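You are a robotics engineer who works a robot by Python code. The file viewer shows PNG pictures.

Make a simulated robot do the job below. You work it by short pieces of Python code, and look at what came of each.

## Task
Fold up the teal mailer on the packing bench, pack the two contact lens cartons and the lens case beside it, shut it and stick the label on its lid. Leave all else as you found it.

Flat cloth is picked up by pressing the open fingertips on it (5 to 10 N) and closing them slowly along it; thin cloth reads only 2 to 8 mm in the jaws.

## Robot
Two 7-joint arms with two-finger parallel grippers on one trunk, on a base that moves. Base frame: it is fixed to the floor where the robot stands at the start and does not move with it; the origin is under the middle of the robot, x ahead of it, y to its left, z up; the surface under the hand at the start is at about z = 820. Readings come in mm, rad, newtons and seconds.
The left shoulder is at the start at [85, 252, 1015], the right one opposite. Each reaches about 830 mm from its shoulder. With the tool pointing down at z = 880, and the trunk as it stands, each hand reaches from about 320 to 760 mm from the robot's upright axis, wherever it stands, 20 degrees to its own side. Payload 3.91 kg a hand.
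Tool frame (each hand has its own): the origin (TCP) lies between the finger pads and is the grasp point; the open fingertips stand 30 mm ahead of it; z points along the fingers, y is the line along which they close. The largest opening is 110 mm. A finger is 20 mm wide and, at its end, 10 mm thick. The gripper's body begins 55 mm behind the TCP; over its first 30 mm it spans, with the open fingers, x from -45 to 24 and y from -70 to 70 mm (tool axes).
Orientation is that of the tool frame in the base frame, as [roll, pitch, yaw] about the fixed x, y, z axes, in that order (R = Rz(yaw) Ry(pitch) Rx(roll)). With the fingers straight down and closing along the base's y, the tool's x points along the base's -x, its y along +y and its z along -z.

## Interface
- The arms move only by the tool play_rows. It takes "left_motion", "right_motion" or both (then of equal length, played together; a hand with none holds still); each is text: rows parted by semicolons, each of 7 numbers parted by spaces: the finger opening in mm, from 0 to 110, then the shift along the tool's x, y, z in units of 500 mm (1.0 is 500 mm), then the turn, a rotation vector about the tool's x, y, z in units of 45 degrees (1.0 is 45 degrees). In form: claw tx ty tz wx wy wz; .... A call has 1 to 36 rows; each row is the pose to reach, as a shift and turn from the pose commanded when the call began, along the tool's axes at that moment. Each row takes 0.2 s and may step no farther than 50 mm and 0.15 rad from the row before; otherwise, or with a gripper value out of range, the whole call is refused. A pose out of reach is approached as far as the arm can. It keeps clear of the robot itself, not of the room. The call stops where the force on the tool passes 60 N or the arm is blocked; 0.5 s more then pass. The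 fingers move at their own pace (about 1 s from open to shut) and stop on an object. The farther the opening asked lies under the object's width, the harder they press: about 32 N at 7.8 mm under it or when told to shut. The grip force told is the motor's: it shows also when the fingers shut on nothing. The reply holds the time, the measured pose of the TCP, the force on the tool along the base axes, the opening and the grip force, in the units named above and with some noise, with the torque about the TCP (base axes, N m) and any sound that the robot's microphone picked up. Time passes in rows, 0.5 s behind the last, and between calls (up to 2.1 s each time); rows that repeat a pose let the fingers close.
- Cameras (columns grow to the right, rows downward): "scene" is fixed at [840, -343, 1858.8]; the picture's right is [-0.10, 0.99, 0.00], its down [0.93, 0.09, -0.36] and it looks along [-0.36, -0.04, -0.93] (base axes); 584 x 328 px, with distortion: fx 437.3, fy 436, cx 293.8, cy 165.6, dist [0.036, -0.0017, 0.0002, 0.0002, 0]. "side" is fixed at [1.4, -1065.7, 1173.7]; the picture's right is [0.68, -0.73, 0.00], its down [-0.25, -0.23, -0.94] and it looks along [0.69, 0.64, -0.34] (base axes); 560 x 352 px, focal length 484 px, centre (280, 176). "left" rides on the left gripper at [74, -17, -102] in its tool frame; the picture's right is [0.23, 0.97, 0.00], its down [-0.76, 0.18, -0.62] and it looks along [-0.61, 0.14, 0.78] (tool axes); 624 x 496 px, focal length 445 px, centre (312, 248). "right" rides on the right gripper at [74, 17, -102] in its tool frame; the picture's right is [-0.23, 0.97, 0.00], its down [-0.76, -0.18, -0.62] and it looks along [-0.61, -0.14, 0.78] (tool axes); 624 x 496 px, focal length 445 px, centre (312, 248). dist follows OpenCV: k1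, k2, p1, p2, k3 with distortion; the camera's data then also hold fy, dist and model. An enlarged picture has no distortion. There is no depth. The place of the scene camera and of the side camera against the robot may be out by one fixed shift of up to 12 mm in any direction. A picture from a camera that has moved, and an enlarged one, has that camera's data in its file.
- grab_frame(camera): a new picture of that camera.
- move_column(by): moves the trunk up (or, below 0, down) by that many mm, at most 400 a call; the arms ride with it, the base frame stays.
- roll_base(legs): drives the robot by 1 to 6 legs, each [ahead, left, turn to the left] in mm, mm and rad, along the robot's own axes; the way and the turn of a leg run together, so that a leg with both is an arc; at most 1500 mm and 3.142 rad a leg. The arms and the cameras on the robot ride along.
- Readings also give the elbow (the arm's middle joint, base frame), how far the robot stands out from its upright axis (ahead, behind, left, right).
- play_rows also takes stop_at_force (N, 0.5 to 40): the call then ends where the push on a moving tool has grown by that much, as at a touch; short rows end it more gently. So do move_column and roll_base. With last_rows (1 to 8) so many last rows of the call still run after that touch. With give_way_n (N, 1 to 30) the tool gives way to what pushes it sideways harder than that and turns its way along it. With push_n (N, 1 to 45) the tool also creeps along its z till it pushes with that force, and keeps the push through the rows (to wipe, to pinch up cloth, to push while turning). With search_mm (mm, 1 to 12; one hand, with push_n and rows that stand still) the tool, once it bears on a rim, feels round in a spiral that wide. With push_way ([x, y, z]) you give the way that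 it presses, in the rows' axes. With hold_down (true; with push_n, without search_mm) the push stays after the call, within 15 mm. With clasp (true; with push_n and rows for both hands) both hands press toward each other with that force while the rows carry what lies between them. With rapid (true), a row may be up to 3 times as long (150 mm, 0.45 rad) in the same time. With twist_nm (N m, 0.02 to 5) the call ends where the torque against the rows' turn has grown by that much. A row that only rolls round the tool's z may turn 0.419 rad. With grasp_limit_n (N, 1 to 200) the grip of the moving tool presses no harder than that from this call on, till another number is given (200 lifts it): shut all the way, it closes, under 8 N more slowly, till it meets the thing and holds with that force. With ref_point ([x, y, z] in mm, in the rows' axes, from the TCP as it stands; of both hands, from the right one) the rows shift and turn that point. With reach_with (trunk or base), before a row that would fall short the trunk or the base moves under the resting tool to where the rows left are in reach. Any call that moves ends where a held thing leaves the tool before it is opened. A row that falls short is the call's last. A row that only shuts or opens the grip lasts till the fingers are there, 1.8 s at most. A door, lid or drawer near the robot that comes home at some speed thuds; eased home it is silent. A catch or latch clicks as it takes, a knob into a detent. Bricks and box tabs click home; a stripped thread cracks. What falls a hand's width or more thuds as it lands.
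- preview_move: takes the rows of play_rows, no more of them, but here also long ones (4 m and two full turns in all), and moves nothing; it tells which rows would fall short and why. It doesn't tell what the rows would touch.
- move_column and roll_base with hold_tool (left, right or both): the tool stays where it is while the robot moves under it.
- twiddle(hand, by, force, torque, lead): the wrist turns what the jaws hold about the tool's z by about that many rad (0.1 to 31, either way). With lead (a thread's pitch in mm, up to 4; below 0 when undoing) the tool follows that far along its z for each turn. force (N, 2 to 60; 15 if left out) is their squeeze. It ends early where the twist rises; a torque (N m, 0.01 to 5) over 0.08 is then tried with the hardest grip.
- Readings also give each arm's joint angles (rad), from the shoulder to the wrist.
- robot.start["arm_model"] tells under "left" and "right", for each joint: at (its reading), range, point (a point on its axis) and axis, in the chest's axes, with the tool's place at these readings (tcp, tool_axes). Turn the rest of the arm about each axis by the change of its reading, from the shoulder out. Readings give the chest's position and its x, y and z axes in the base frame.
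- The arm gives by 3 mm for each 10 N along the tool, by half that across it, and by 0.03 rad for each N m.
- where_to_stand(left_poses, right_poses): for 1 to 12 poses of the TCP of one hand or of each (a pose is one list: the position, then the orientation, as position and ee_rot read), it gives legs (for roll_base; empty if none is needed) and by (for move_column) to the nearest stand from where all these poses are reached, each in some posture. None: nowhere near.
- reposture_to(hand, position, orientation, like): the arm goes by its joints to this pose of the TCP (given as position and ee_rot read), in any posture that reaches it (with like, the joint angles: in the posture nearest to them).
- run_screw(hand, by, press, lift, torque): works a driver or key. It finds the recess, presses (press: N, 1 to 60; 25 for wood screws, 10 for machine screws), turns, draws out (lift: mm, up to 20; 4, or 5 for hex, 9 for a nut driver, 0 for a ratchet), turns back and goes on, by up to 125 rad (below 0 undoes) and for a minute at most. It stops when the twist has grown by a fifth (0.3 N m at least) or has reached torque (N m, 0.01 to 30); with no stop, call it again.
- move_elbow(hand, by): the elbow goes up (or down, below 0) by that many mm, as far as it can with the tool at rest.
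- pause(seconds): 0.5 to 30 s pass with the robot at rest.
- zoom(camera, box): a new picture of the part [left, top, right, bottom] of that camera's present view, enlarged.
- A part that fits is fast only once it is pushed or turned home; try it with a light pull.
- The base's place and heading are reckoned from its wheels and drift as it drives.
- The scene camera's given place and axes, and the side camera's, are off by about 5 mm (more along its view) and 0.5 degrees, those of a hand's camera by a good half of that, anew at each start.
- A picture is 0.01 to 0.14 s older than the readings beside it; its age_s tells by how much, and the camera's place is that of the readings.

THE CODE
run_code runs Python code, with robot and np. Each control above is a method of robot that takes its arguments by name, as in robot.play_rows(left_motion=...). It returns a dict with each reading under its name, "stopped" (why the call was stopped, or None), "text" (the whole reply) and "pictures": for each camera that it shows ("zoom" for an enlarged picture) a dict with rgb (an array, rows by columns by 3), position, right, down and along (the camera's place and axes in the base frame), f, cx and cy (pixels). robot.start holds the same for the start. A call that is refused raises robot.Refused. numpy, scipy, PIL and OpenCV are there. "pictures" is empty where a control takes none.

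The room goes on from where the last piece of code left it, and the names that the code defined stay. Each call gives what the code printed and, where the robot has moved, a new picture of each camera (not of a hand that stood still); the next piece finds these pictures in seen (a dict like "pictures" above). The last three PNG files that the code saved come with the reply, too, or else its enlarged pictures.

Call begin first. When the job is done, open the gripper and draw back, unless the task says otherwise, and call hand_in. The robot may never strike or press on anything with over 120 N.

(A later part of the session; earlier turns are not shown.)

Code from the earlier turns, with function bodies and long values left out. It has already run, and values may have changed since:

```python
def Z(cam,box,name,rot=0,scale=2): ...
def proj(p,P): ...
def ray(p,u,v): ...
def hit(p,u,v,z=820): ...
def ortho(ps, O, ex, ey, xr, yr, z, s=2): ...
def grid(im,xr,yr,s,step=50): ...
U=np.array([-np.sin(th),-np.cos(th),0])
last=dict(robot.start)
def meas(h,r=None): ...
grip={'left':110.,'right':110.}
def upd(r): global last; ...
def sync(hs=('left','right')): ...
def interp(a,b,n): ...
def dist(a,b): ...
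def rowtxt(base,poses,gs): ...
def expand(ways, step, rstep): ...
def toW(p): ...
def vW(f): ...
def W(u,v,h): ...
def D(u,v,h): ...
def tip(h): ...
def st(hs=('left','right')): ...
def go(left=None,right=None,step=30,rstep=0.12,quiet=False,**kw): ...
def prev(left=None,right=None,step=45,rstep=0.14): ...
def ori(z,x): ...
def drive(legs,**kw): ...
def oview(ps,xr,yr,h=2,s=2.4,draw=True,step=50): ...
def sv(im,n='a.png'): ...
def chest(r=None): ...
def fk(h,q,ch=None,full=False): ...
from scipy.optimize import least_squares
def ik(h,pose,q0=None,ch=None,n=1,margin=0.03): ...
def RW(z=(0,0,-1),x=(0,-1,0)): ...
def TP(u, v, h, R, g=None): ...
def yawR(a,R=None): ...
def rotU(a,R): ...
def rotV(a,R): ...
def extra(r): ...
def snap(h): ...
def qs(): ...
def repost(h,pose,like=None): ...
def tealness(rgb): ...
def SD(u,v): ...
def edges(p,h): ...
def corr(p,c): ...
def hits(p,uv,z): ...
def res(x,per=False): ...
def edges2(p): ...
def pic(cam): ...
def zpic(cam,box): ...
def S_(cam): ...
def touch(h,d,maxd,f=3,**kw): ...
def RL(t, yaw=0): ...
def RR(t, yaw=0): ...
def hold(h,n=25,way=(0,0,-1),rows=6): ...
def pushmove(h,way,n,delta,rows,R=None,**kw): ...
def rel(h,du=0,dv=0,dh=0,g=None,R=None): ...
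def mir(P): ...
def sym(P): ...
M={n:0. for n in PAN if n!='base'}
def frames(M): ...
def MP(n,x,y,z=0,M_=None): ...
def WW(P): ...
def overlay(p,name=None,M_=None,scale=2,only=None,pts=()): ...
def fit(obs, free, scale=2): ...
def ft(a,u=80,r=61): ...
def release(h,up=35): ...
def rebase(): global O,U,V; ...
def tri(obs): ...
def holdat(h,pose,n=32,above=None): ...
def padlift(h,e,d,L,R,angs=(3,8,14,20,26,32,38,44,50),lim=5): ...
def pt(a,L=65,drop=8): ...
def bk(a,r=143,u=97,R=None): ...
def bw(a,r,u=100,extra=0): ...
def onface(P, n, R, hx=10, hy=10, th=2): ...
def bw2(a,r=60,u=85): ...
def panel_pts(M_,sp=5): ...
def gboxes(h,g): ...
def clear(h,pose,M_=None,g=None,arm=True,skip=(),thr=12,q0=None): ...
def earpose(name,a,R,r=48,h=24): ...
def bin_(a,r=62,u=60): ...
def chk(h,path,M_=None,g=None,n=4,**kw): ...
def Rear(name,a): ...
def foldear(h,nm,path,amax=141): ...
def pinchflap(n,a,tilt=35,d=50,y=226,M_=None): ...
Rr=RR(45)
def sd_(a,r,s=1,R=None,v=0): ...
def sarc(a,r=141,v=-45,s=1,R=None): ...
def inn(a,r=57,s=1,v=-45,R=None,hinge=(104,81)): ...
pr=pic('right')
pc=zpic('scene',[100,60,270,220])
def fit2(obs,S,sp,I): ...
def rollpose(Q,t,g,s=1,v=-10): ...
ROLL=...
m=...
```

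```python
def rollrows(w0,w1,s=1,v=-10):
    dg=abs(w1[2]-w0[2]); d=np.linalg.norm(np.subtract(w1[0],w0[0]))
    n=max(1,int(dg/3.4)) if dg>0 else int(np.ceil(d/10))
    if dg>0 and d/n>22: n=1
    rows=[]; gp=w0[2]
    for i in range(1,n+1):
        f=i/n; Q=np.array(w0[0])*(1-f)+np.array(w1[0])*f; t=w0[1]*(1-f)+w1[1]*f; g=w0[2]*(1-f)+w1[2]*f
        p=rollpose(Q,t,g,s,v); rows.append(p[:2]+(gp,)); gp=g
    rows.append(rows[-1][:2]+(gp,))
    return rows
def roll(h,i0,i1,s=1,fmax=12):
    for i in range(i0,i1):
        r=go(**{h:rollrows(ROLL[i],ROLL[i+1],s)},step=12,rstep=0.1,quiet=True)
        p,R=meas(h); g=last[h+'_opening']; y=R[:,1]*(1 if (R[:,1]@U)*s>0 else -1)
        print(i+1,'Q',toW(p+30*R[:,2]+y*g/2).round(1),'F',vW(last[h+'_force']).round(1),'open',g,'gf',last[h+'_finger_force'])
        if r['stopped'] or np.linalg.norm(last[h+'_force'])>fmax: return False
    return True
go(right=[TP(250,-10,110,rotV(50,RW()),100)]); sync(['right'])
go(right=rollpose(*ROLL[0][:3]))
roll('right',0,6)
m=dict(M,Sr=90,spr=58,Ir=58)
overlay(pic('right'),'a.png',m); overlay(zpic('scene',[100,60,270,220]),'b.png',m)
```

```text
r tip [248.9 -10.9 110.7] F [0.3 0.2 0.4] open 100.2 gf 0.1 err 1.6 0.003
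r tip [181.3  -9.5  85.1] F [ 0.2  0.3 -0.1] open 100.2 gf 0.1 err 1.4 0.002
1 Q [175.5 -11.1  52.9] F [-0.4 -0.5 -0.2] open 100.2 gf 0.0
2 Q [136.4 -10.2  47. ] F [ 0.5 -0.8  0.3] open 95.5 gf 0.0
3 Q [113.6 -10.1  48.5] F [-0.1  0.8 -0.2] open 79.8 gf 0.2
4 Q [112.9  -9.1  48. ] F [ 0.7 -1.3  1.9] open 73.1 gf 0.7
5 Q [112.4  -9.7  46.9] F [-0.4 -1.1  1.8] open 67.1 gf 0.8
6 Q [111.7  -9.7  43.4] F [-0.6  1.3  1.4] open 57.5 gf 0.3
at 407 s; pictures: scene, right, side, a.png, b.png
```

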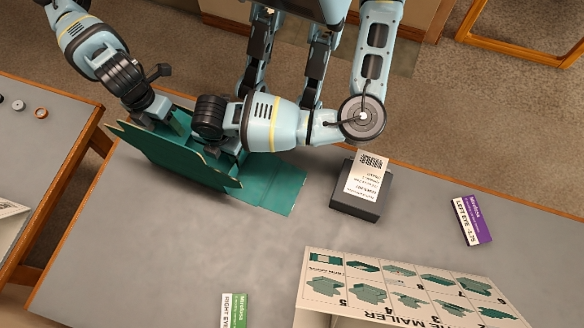

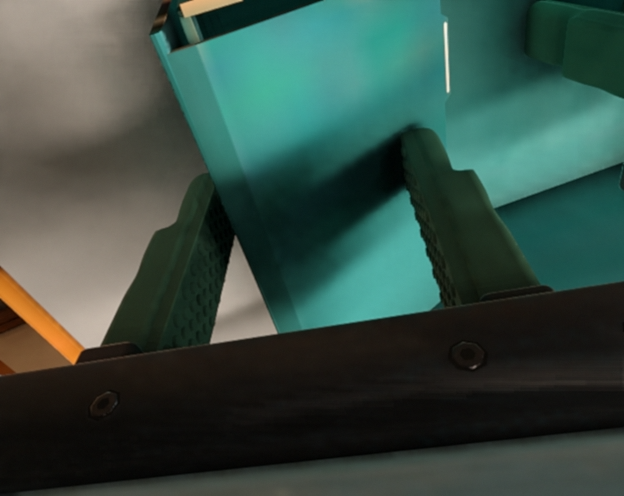

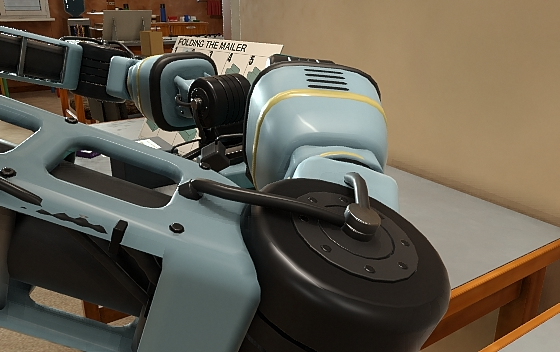

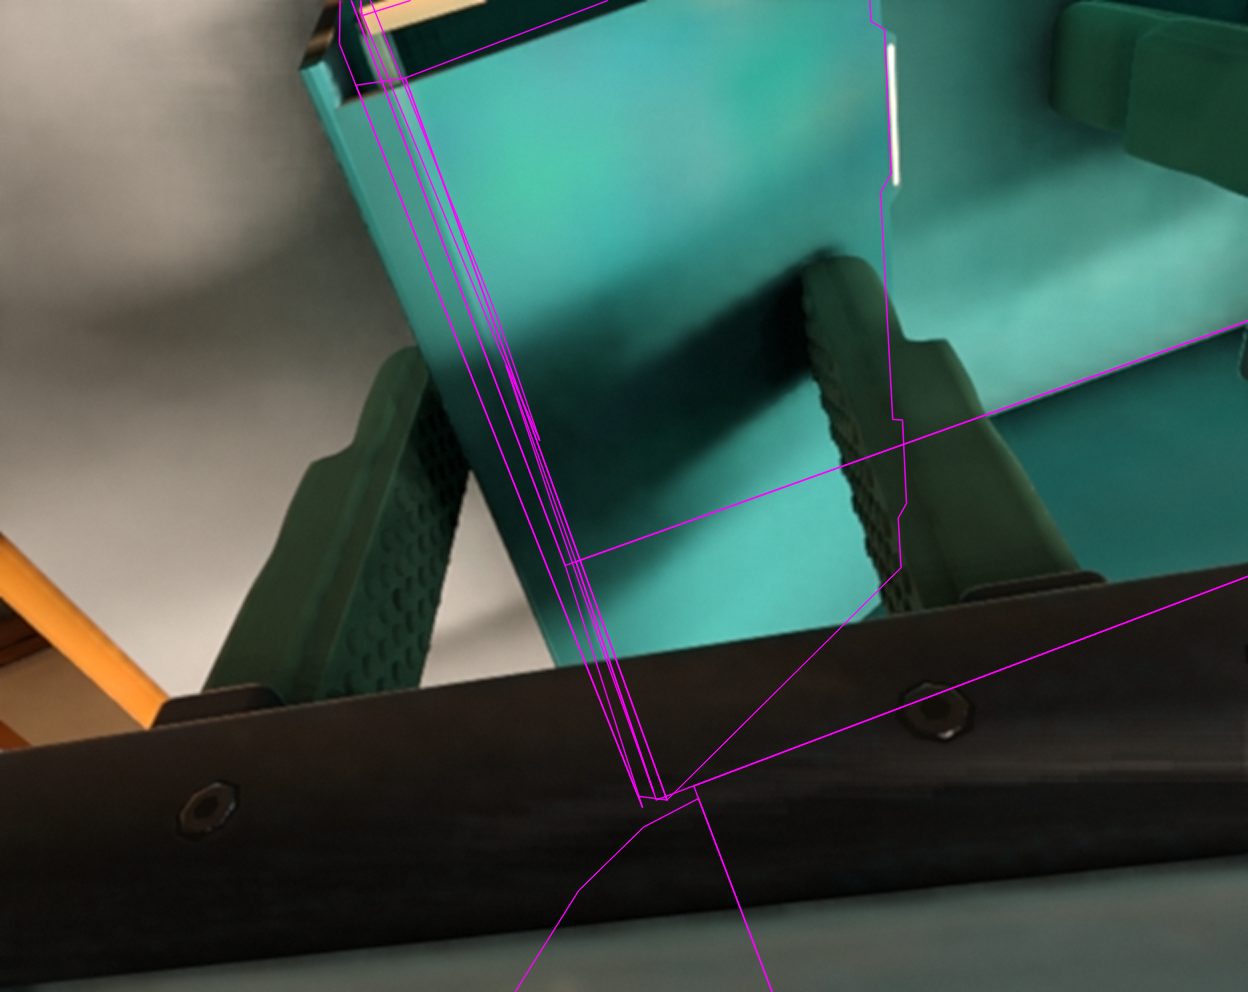

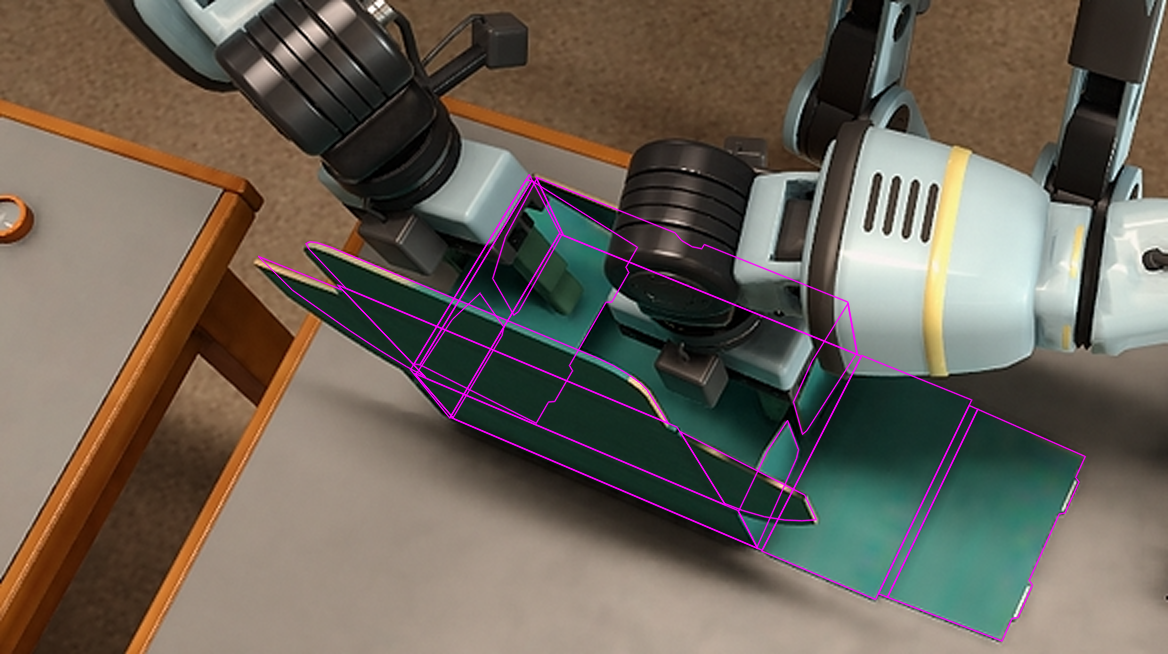

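```python
ROLL[7:]=[((110,38),8,46,224),((109.8,34),3,34,241),((109.8,31),0,23,257),((109.8,30),0,16,266),((109.8,30),0,12,266)]
ok=roll('right',6,9)
overlay(pic('right'),'a.png',dict(M,Sr=90,spr=83,Ir=83))
if ok: ok=roll('right',9,11)
overlay(pic('right'),'b.png',dict(M,Sr=90,spr=90,Ir=90))
```

```text
7 Q [111.3 -10.6  39.4] F [-2.  -0.2  1.4] open 45.9 gf 1.3
8 Q [111.2 -10.4  35.8] F [1.7 0.5 2.7] open 32.4 gf 2.3
  >> ['stopped in row 4 (right hand): the held thing left the tool; the commanded pose is now the measured one']
STOPPED stopped in row 4 (right hand): the held thing left the tool; the commanded pose is now the measured one
9 Q [113.6  -9.7  30.9] F [-1.2  0.8 -0.1] open 29.2 gf 0.1
at 412 s; pictures: scene, right, side, a.png, b.png
```

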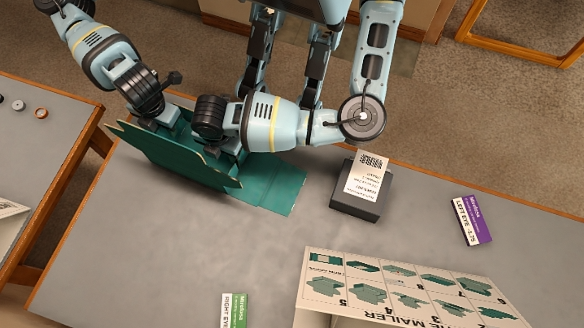

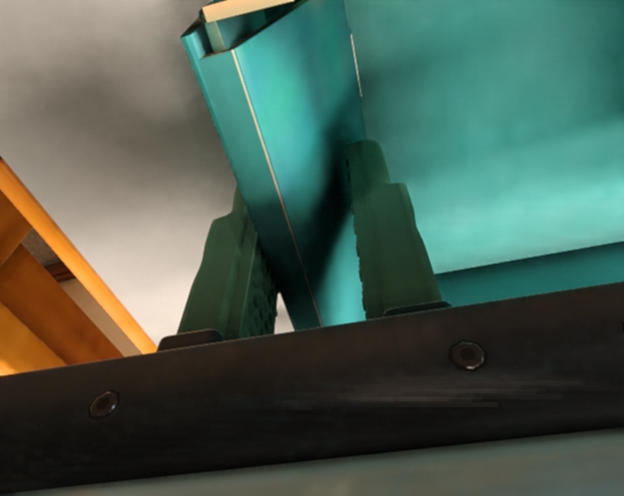

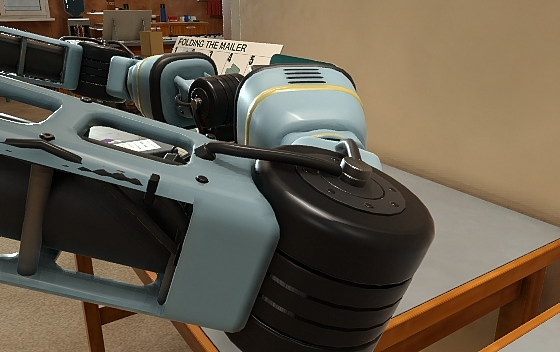

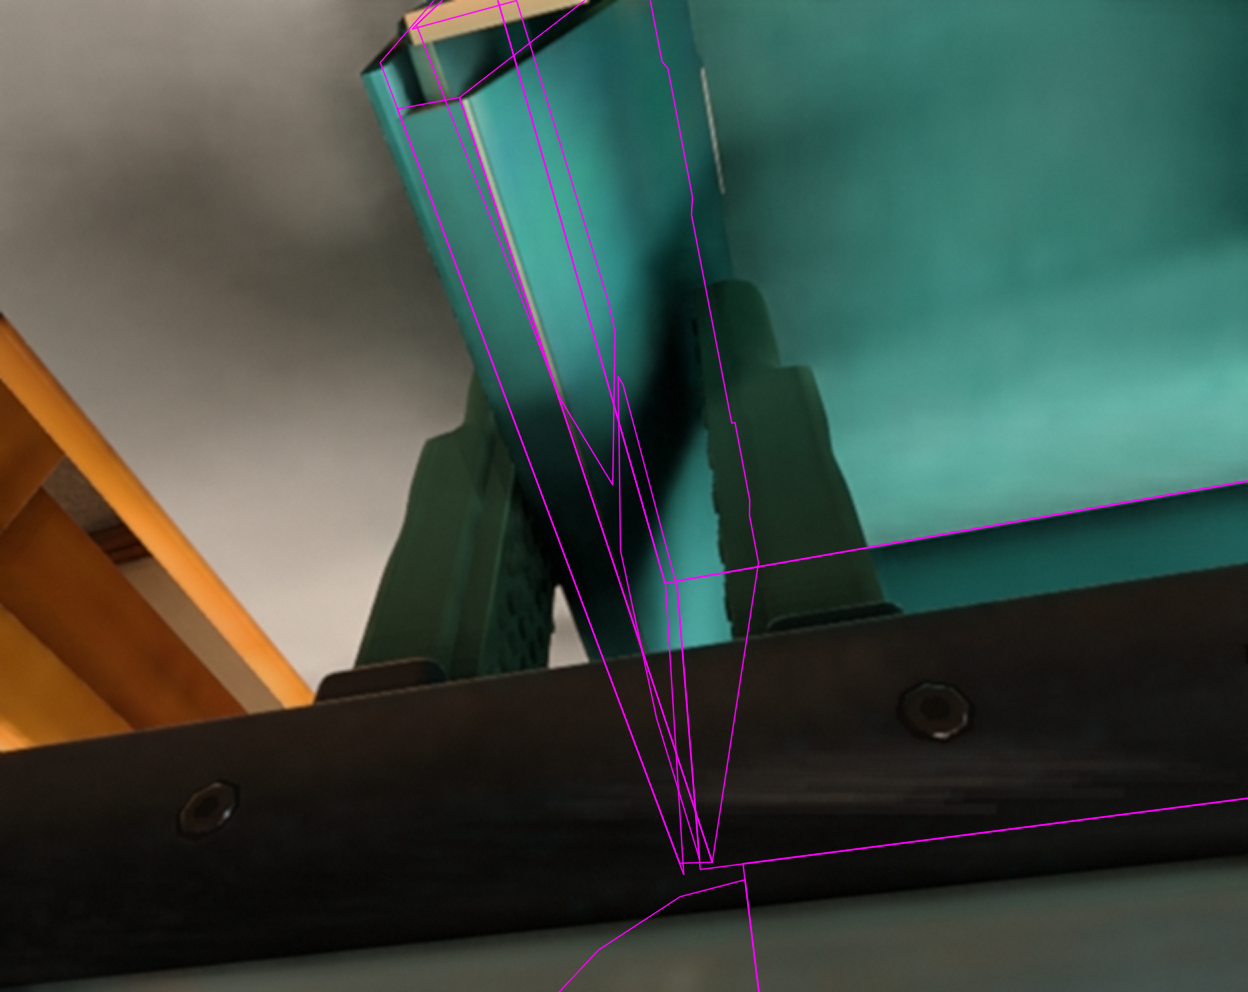

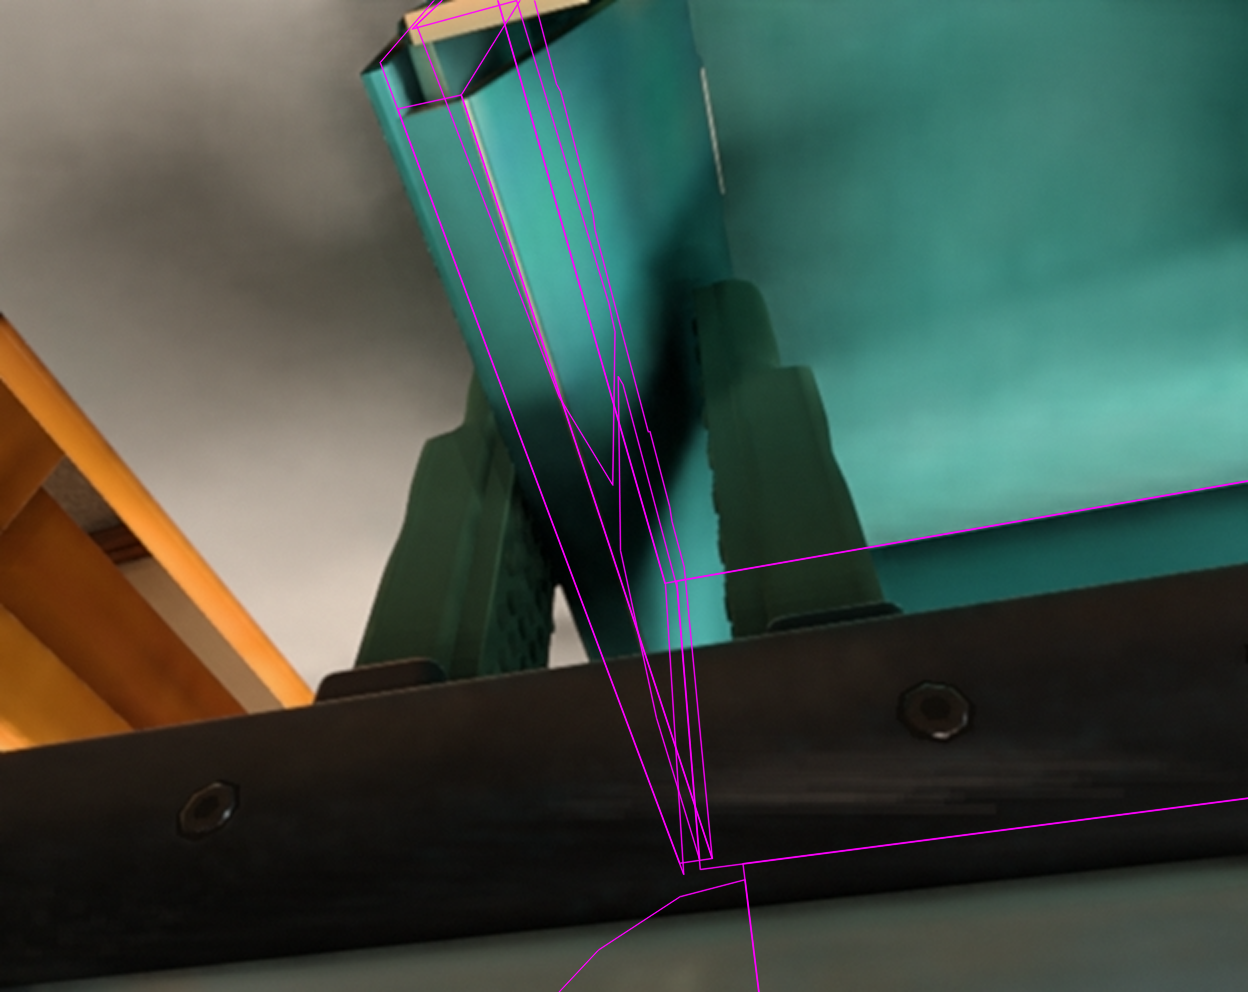

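```python
grip['right']=last['right_opening']
for g in(23,18,14,10):
    r=go(right=[rollpose((110.3,30),0,g)[:2]+(grip['right'],),rollpose((110.3,30),0,g),rollpose((110.3,30),0,g)],step=5)
    if np.linalg.norm(last['right_force'])>15: break
print(r['text'])
overlay(pic('right'),'b.png',dict(M,Sr=90,spr=90,Ir=90))
```

```text
r tip [99.  -8.8 31.3] F [-0.6  2.   0.6] open 23.3 gf 2.2 err 1.7 0.007
r tip [100.2  -9.3  31. ] F [-0.8 -1.   2.3] open 20.2 gf 13.0 err 1.4 0.014
r tip [100.4 -11.3  32.6] F [-1.8 -0.4  5. ] open 18.3 gf 18.7 err 3.8 0.019
r tip [102.9  -9.7  31.8] F [-4.   0.8  5. ] open 14.7 gf 18.2 err 2.7 0.016
time: 416.2
left_position: [434.6, -555.0, 852.0]
left_ee_rot: [-3.139, 0.003, 2.83]
left_force: [-2.2, 2.6, 32.4]
left_mean force: [-2.59, 4.26, 32.26]
left_still pressing with: 32
left_ft_torque: [0.25, 0.05, 0.01]
left_opening: 36.0
left_finger_force: 0.3
left_joint angles: [1.712, 0.307, -1.504, 1.641, -1.864, 1.56, -1.836]
left_elbow: [420.4, -246.6, 1050.1]
right_position: [392.7, -706.2, 882.3]
right_ee_rot: [3.127, 0.007, 2.833]
right_force: [2.0, 3.6, 5.0]
right_mean force: [2.95, 2.8, 5.43]
right_ft_torque: [0.46, -0.31, -0.04]
right_opening: 14.7
right_finger_force: 18.2
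right_joint angles: [1.628, 0.55, -1.307, 1.812, -1.881, 1.681, -1.927]
right_elbow: [179.2, -935.3, 1043.9]
right joints allow a turn about the tool's z of: [5.061, -1.047]
trunk travel left (down, up): [-412.0, 103.0]
robot x, y, heading: [-34.9, -448.5, -0.289]
stands out: [524.0, 288.0, 385.0, 470.0]
chest position: [9.0, -460.9, 1157.6]
chest axes: [[0.8642, -0.2608, -0.4304], [0.2887, 0.9574, -0.0005], [0.4122, -0.1238, 0.9027]]
at 416 s; pictures: scene, right, side, b.png
```

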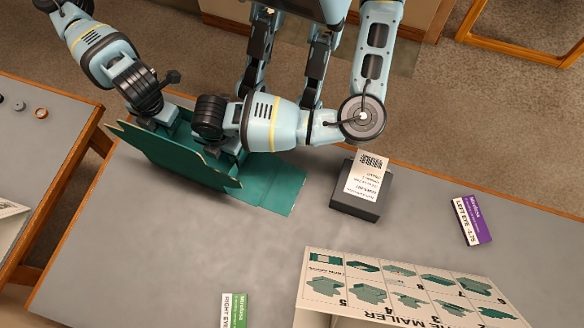

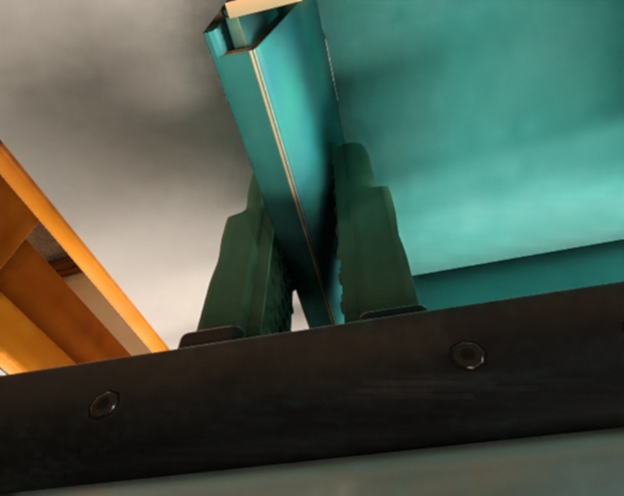

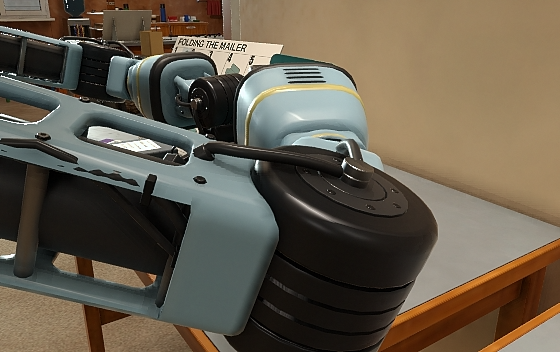

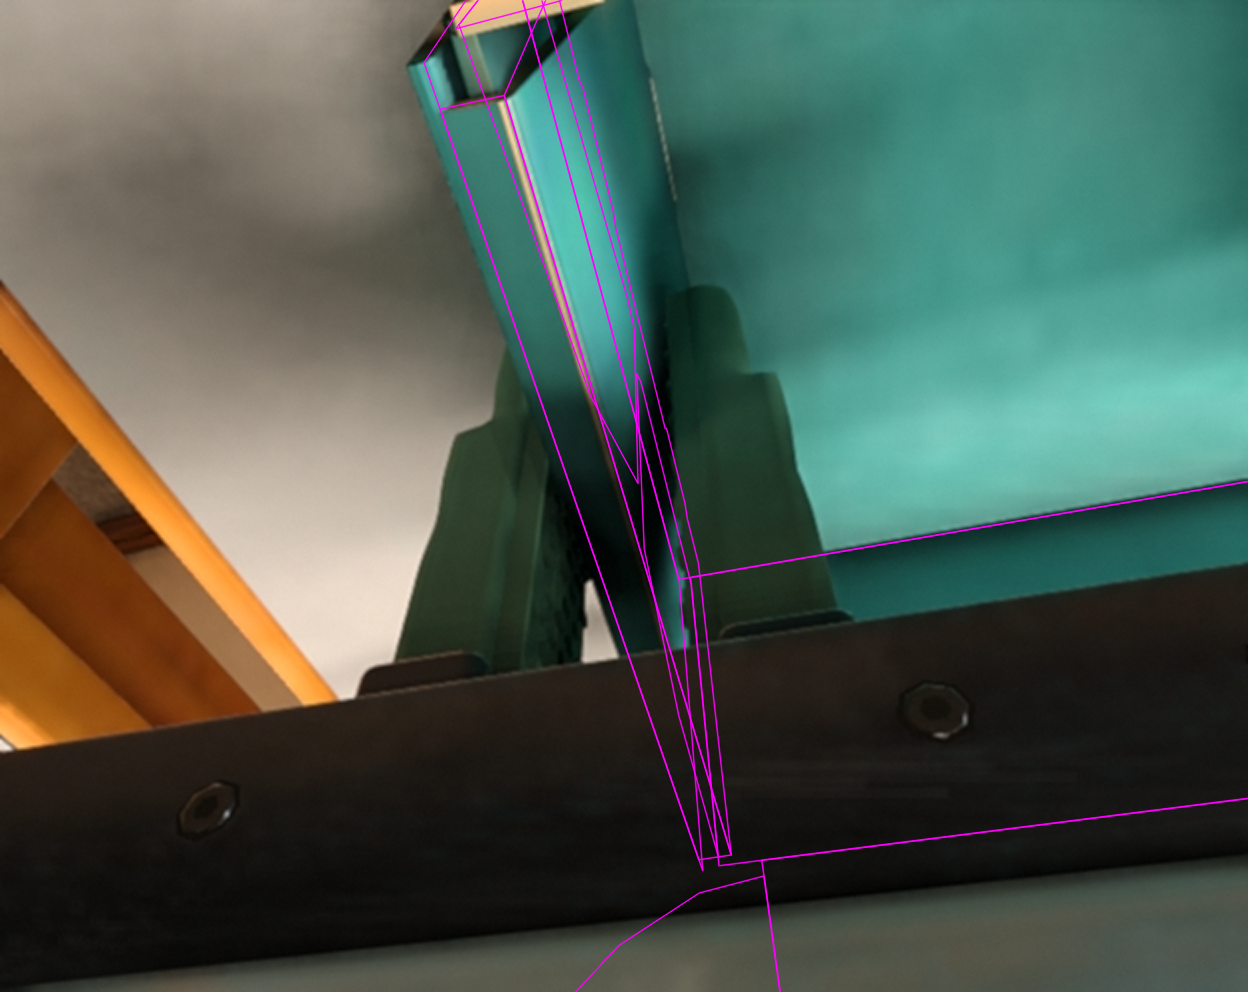

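```python
r=go(right=[rel('right',0.5,0,2)]*2,step=5)
r=go(right=[rel('right',1.5,0,0,6)]*3,step=5)
overlay(pic('right'),'a.png',dict(M,Sr=90,spr=90,Ir=90))
if last['right_opening']>10.5:
    r=go(right=[rel('right',0.5,0,0,0)]*3,step=5)
    overlay(pic('right'),'b.png',dict(M,Sr=90,spr=90,Ir=90))
```

```text
r tip [102.9  -9.7  31.8] F [-5.1  1.5  1.2] open 14.6 gf 17.5 err 2.5 0.016
r tip [106.1 -10.2  33.3] F [-3.1 -0.6  1.7] open 8.6 gf 21.6 err 1.9 0.006
at 418 s; pictures: scene, right, side, a.png
```

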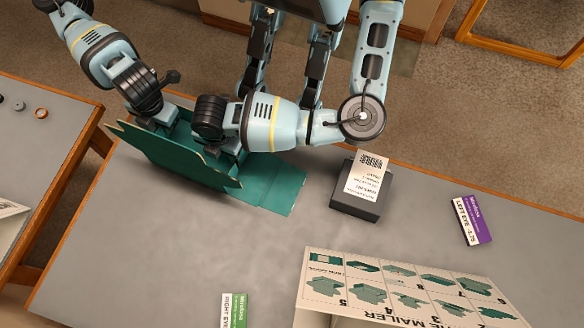

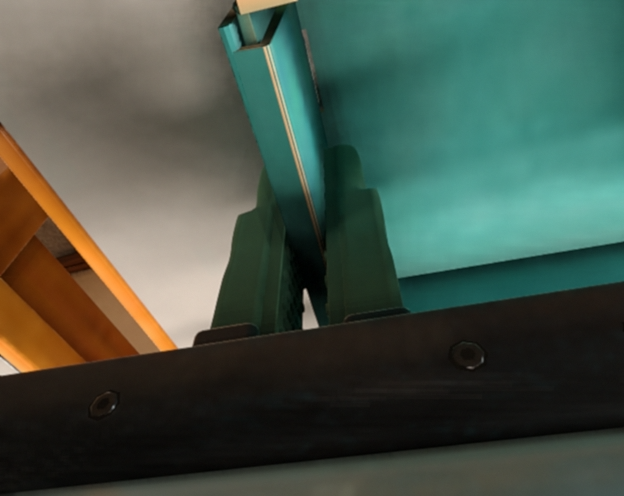

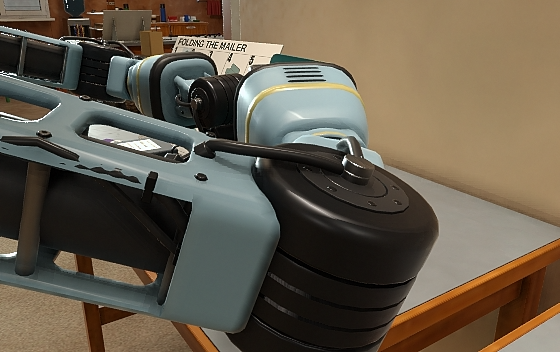

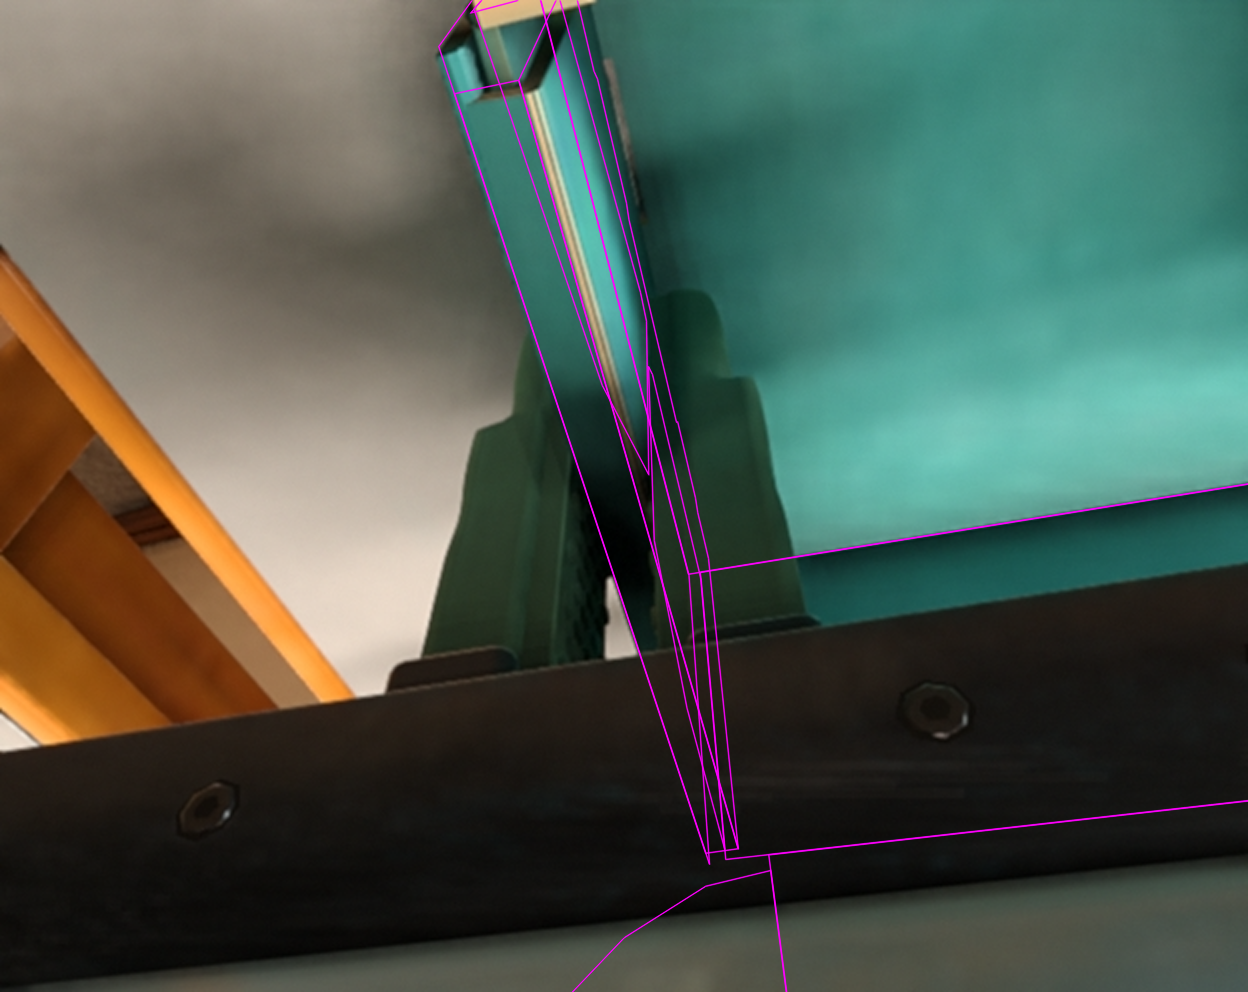

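```python
print(r['text'][-400:])
p=Z('right',[270,0,370,120],'a.png',scale=1.5)
r=go(right=[rel('right',-1,0,0,14)]*3)
p=Z('right',[270,0,370,120],'b.png',scale=1.5)
r=go(right=[rel('right',-3,0,0,24)]*3)
p=Z('right',[270,0,370,120],'c.png',scale=1.5)
print(r.keys())
```

```text
312, 1.81, -1.881, 1.693, -1.925]
right_elbow: [184.9, -931.3, 1044.5]
right joints allow a turn about the tool's z of: [5.061, -1.047]
trunk travel left (down, up): [-412.0, 103.0]
robot x, y, heading: [-34.9, -448.5, -0.289]
stands out: [525.0, 288.0, 385.0, 470.0]
chest position: [9.1, -461.1, 1157.6]
chest axes: [[0.8641, -0.2608, -0.4305], [0.2887, 0.9574, -0.0004], [0.4123, -0.1239, 0.9026]]
  >> ['heard: click, click']
r tip [106.4  -9.3  31. ] F [ 0.1 -0.1 -0.5] open 13.8 gf 0.0 err 1.1 0.009
r tip [102.2 -10.6  33.5] F [-0.4  0.5  1. ] open 23.6 gf 0.0 err 2.0 0.005
dict_keys(['stopped', 'text', 'time', 'left_position', 'left_ee_rot', 'left_force', 'left_mean force', 'left_still pressing with', 'left_ft_torque', 'left_opening', 'left_finger_force', 'left_joint angles', 'left_elbow', 'right_position', 'right_ee_rot', 'right_force', 'right_mean force', 'right_ft_torque', 'right_opening', 'right_finger_force', 'right_joint angles', 'right_elbow', "right joints allow a turn about the tool's z of", 'trunk travel left (down, up)', 'robot x, y, heading', 'stands out', 'chest position', 'chest axes', 'pictures'])
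at 420 s; pictures: scene, right, side, a.png, b.png, c.png
```

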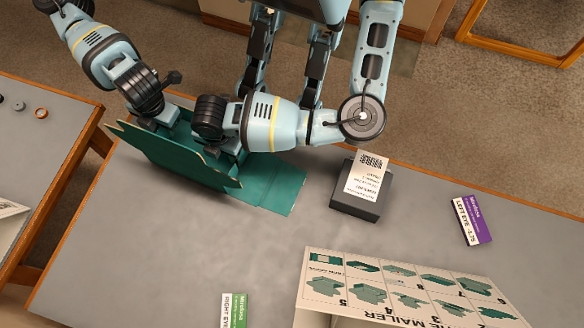

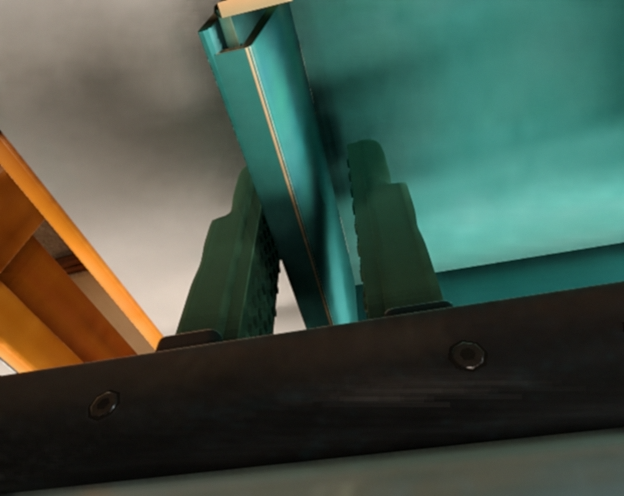

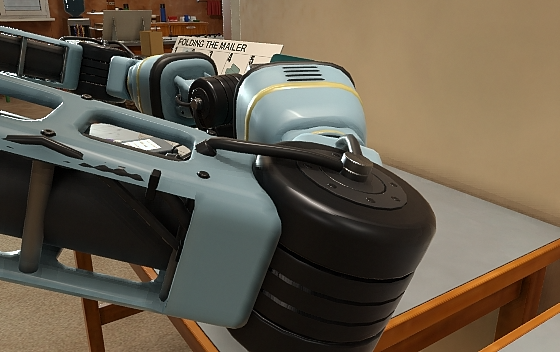

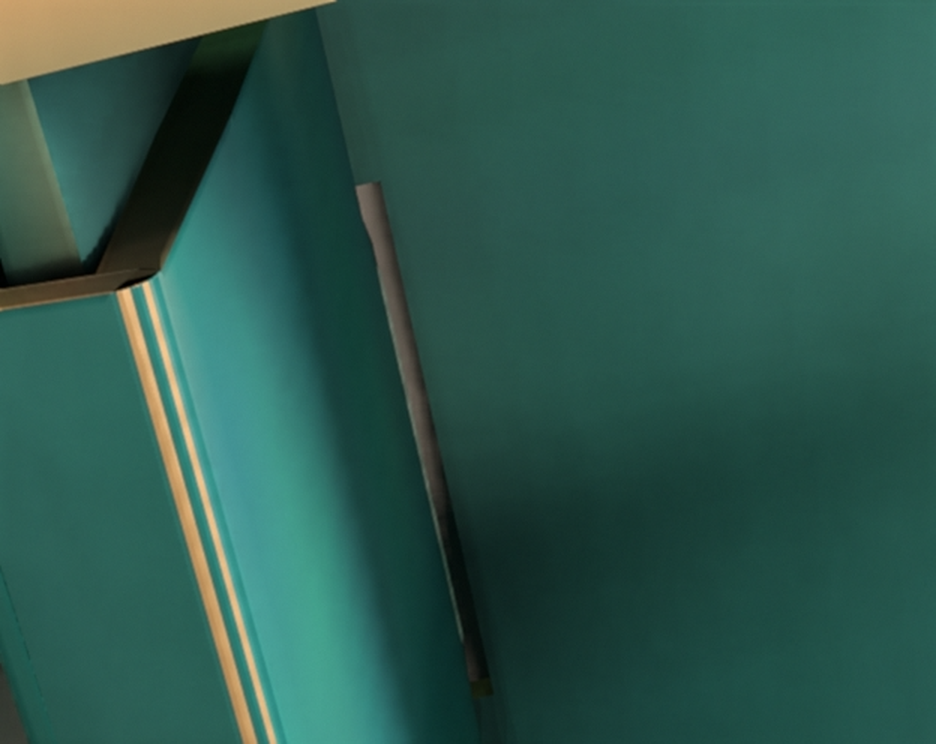

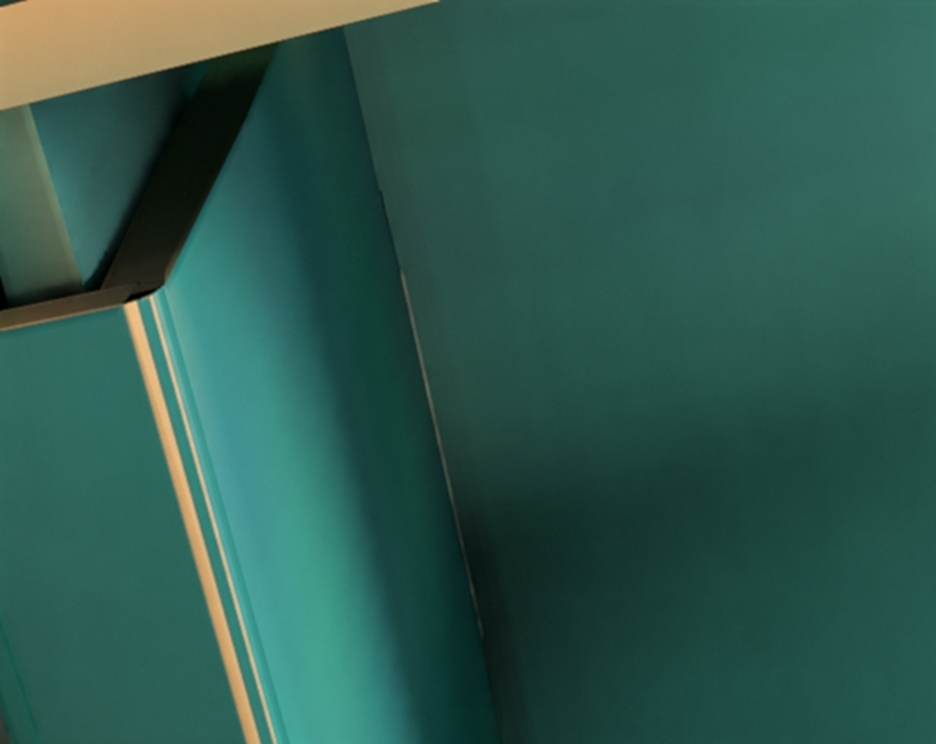

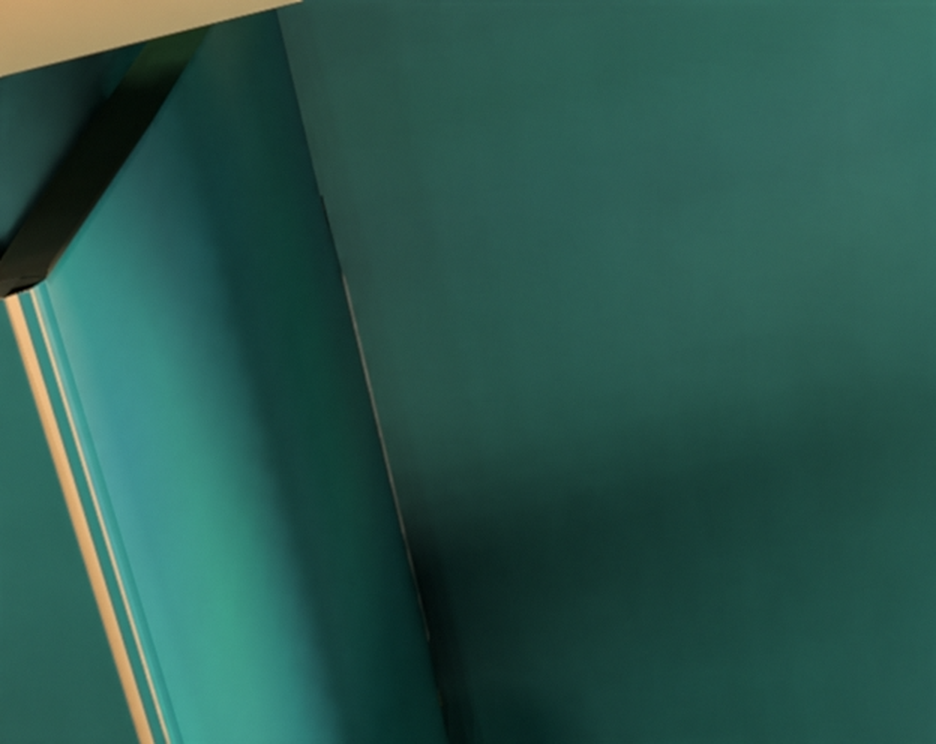

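```python
r=go(right=[rel('right',4,0,0,40)]*2)
r=go(right=[TP(106,-10,100,RW()),TP(130,-30,120,rotV(10,RW()),110)],step=15)
M.update(Sr=88,spr=90,Ir=90)
pr=pic('right'); overlay(pr,'a.png'); pc=zpic('scene',[100,60,270,220]); overlay(pc,'b.png')
```

```text
r tip [105.4  -8.9  33.6] F [-0.2 -0.5  1.1] open 39.6 gf 0.0 err 2.7 0.009
r tip [129.7 -31.5 119. ] F [-0.5 -0.1 -0.3] open 109.7 gf 0.1 err 2.0 0.006
at 422 s; pictures: scene, right, side, a.png, b.png
```

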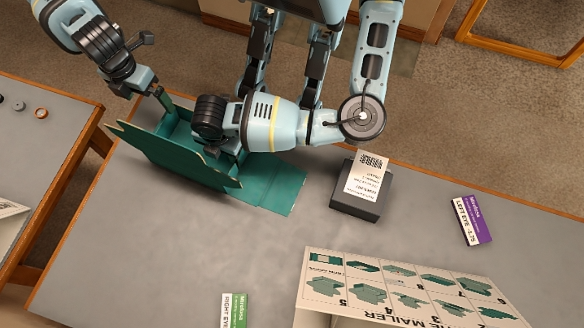

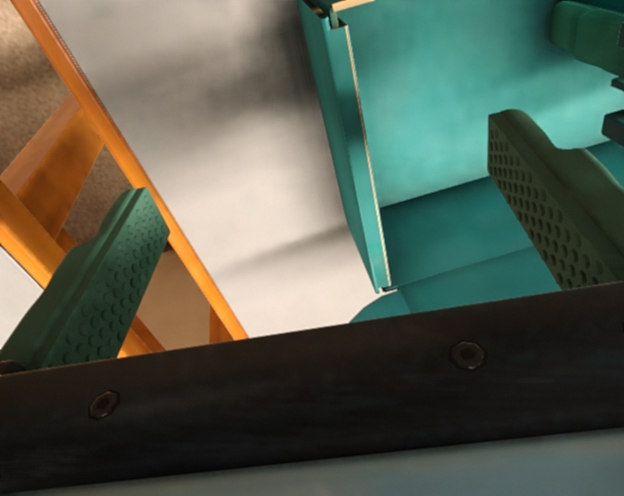

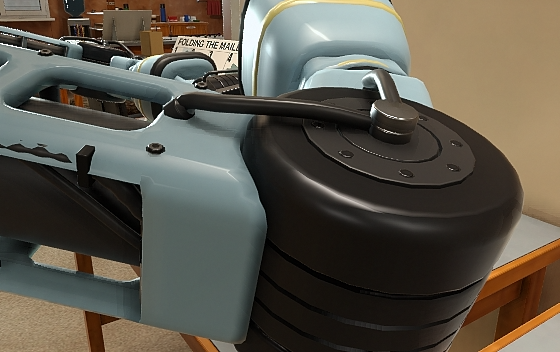

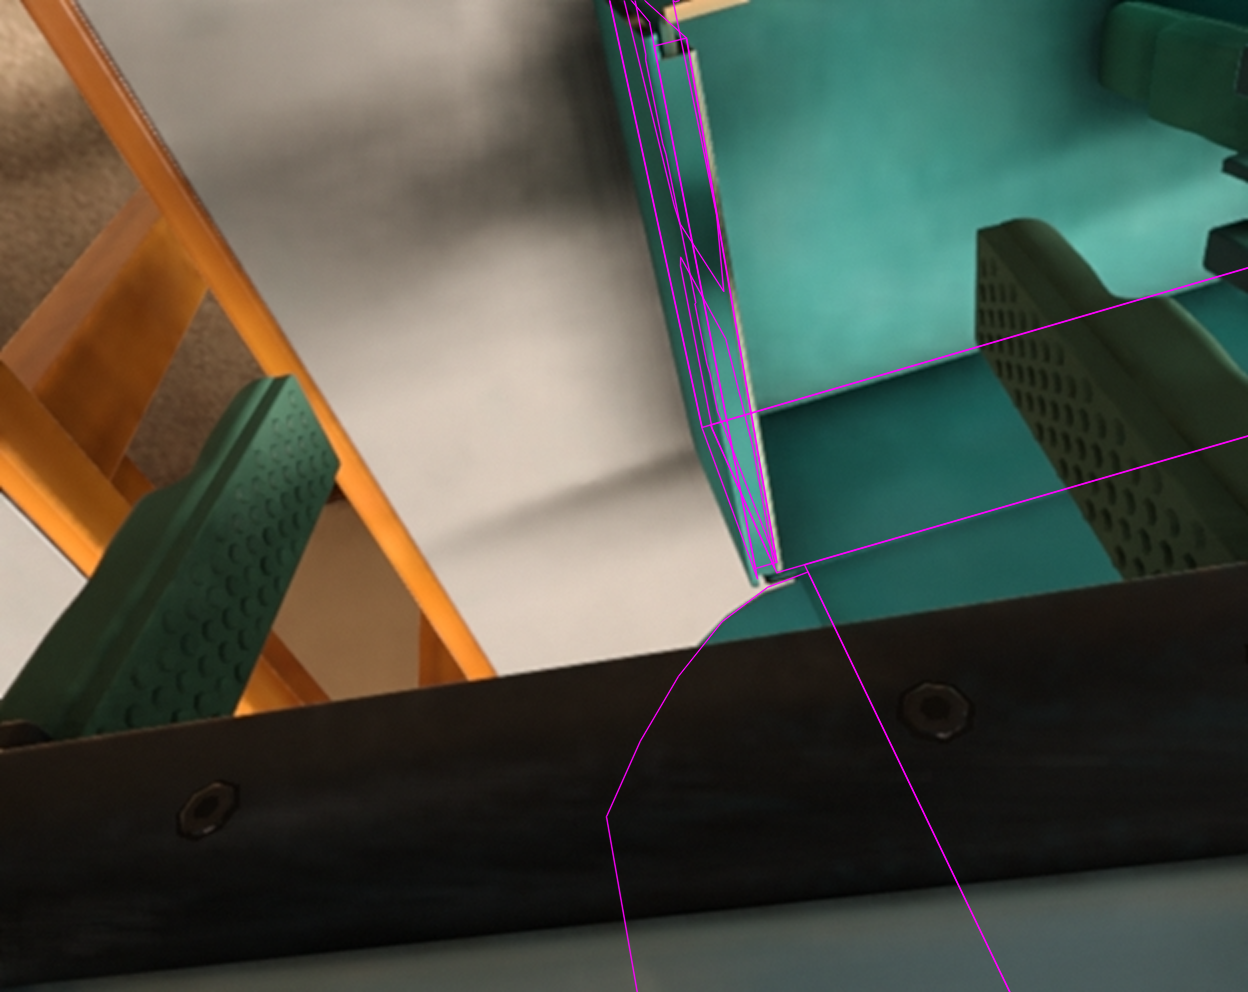

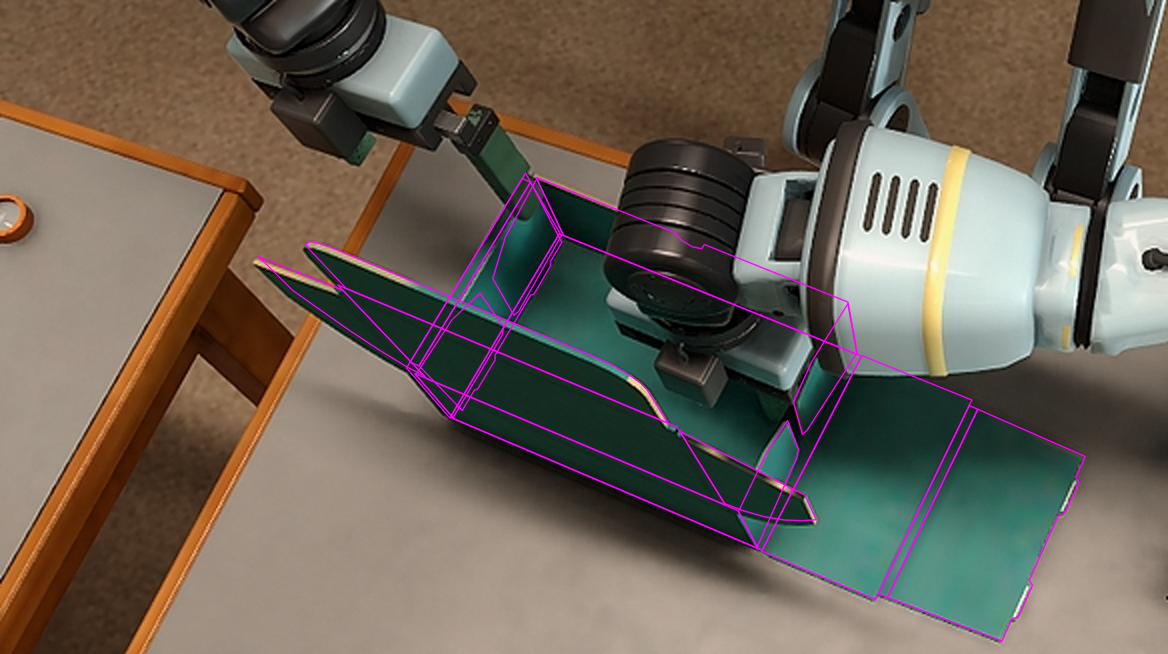

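```python
M.update(Sr=88.5)
release('left',50)
go(left=[TP(-55,-18,110,RW()),TP(-175,-90,110,RW(),0)])
pl=pic('left'); overlay(pl,'a.png')
hp=TP(8,-18,2,RW(),96)
chk('right',[TP(8,-18,110,RW(),96),hp],skip=[('tip','base')])
go(right=TP(8,-18,110,RW(),96))
holdat('right',hp,42)
sync(['left'])
go(left=[TP(-170,-86,40,RW()),TP(-170,-86,8,RW())])
touch('left',[0,0,-1],14,2.5)
overlay(pic('left'),'b.png')
```

```text
l tip [-53.4 -19.   38.1] F [-1.3 -0.5  0.2] open 35.9 gf 0.0 err 0.0 0.000
l tip [-176.2  -89.7  109.8] F [ 0.3 -0.6 -0.6] open 0.1 gf 24.7 err 1.3 0.002
r tip [  6.  -19.6 110.6] F [ 0.1 -0.4  0.1] open 95.4 gf 0.2 err 2.6 0.004
  >> ["stopped in row 5 (right hand): the force on the tool changed by as much as was asked; the commanded pose now lies on the row's line, as far along as the tool got"]
STOPPED stopped in row 5 (right hand): the force on the tool changed by as much as was asked; the commanded pose now lies on the row's line, as far along as the tool got
r tip [  7.3 -19.3   2.4] F [ 5.1 -5.6 42.8] open 95.4 gf 0.2 err 0.0 0.000
l tip [-171.2  -83.3    8.7] F [-0.  -0.2  0.9] open 0.1 gf 25.3 err 3.0 0.002
  >> ["stopped in row 5 (left hand): the force on the tool changed by as much as was asked; the commanded pose now lies on the row's line, as far along as the tool got"]
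STOPPED stopped in row 5 (left hand): the force on the tool changed by as much as was asked; the commanded pose now lies on the row's line, as far along as the tool got
l tip [-171.5  -84.5   -0.3] F [ 0.6  0.3 -0.2] open 0.1 gf 25.2 err 0.0 0.000
at 438 s; pictures: scene, right, left, side, a.png, b.png
```

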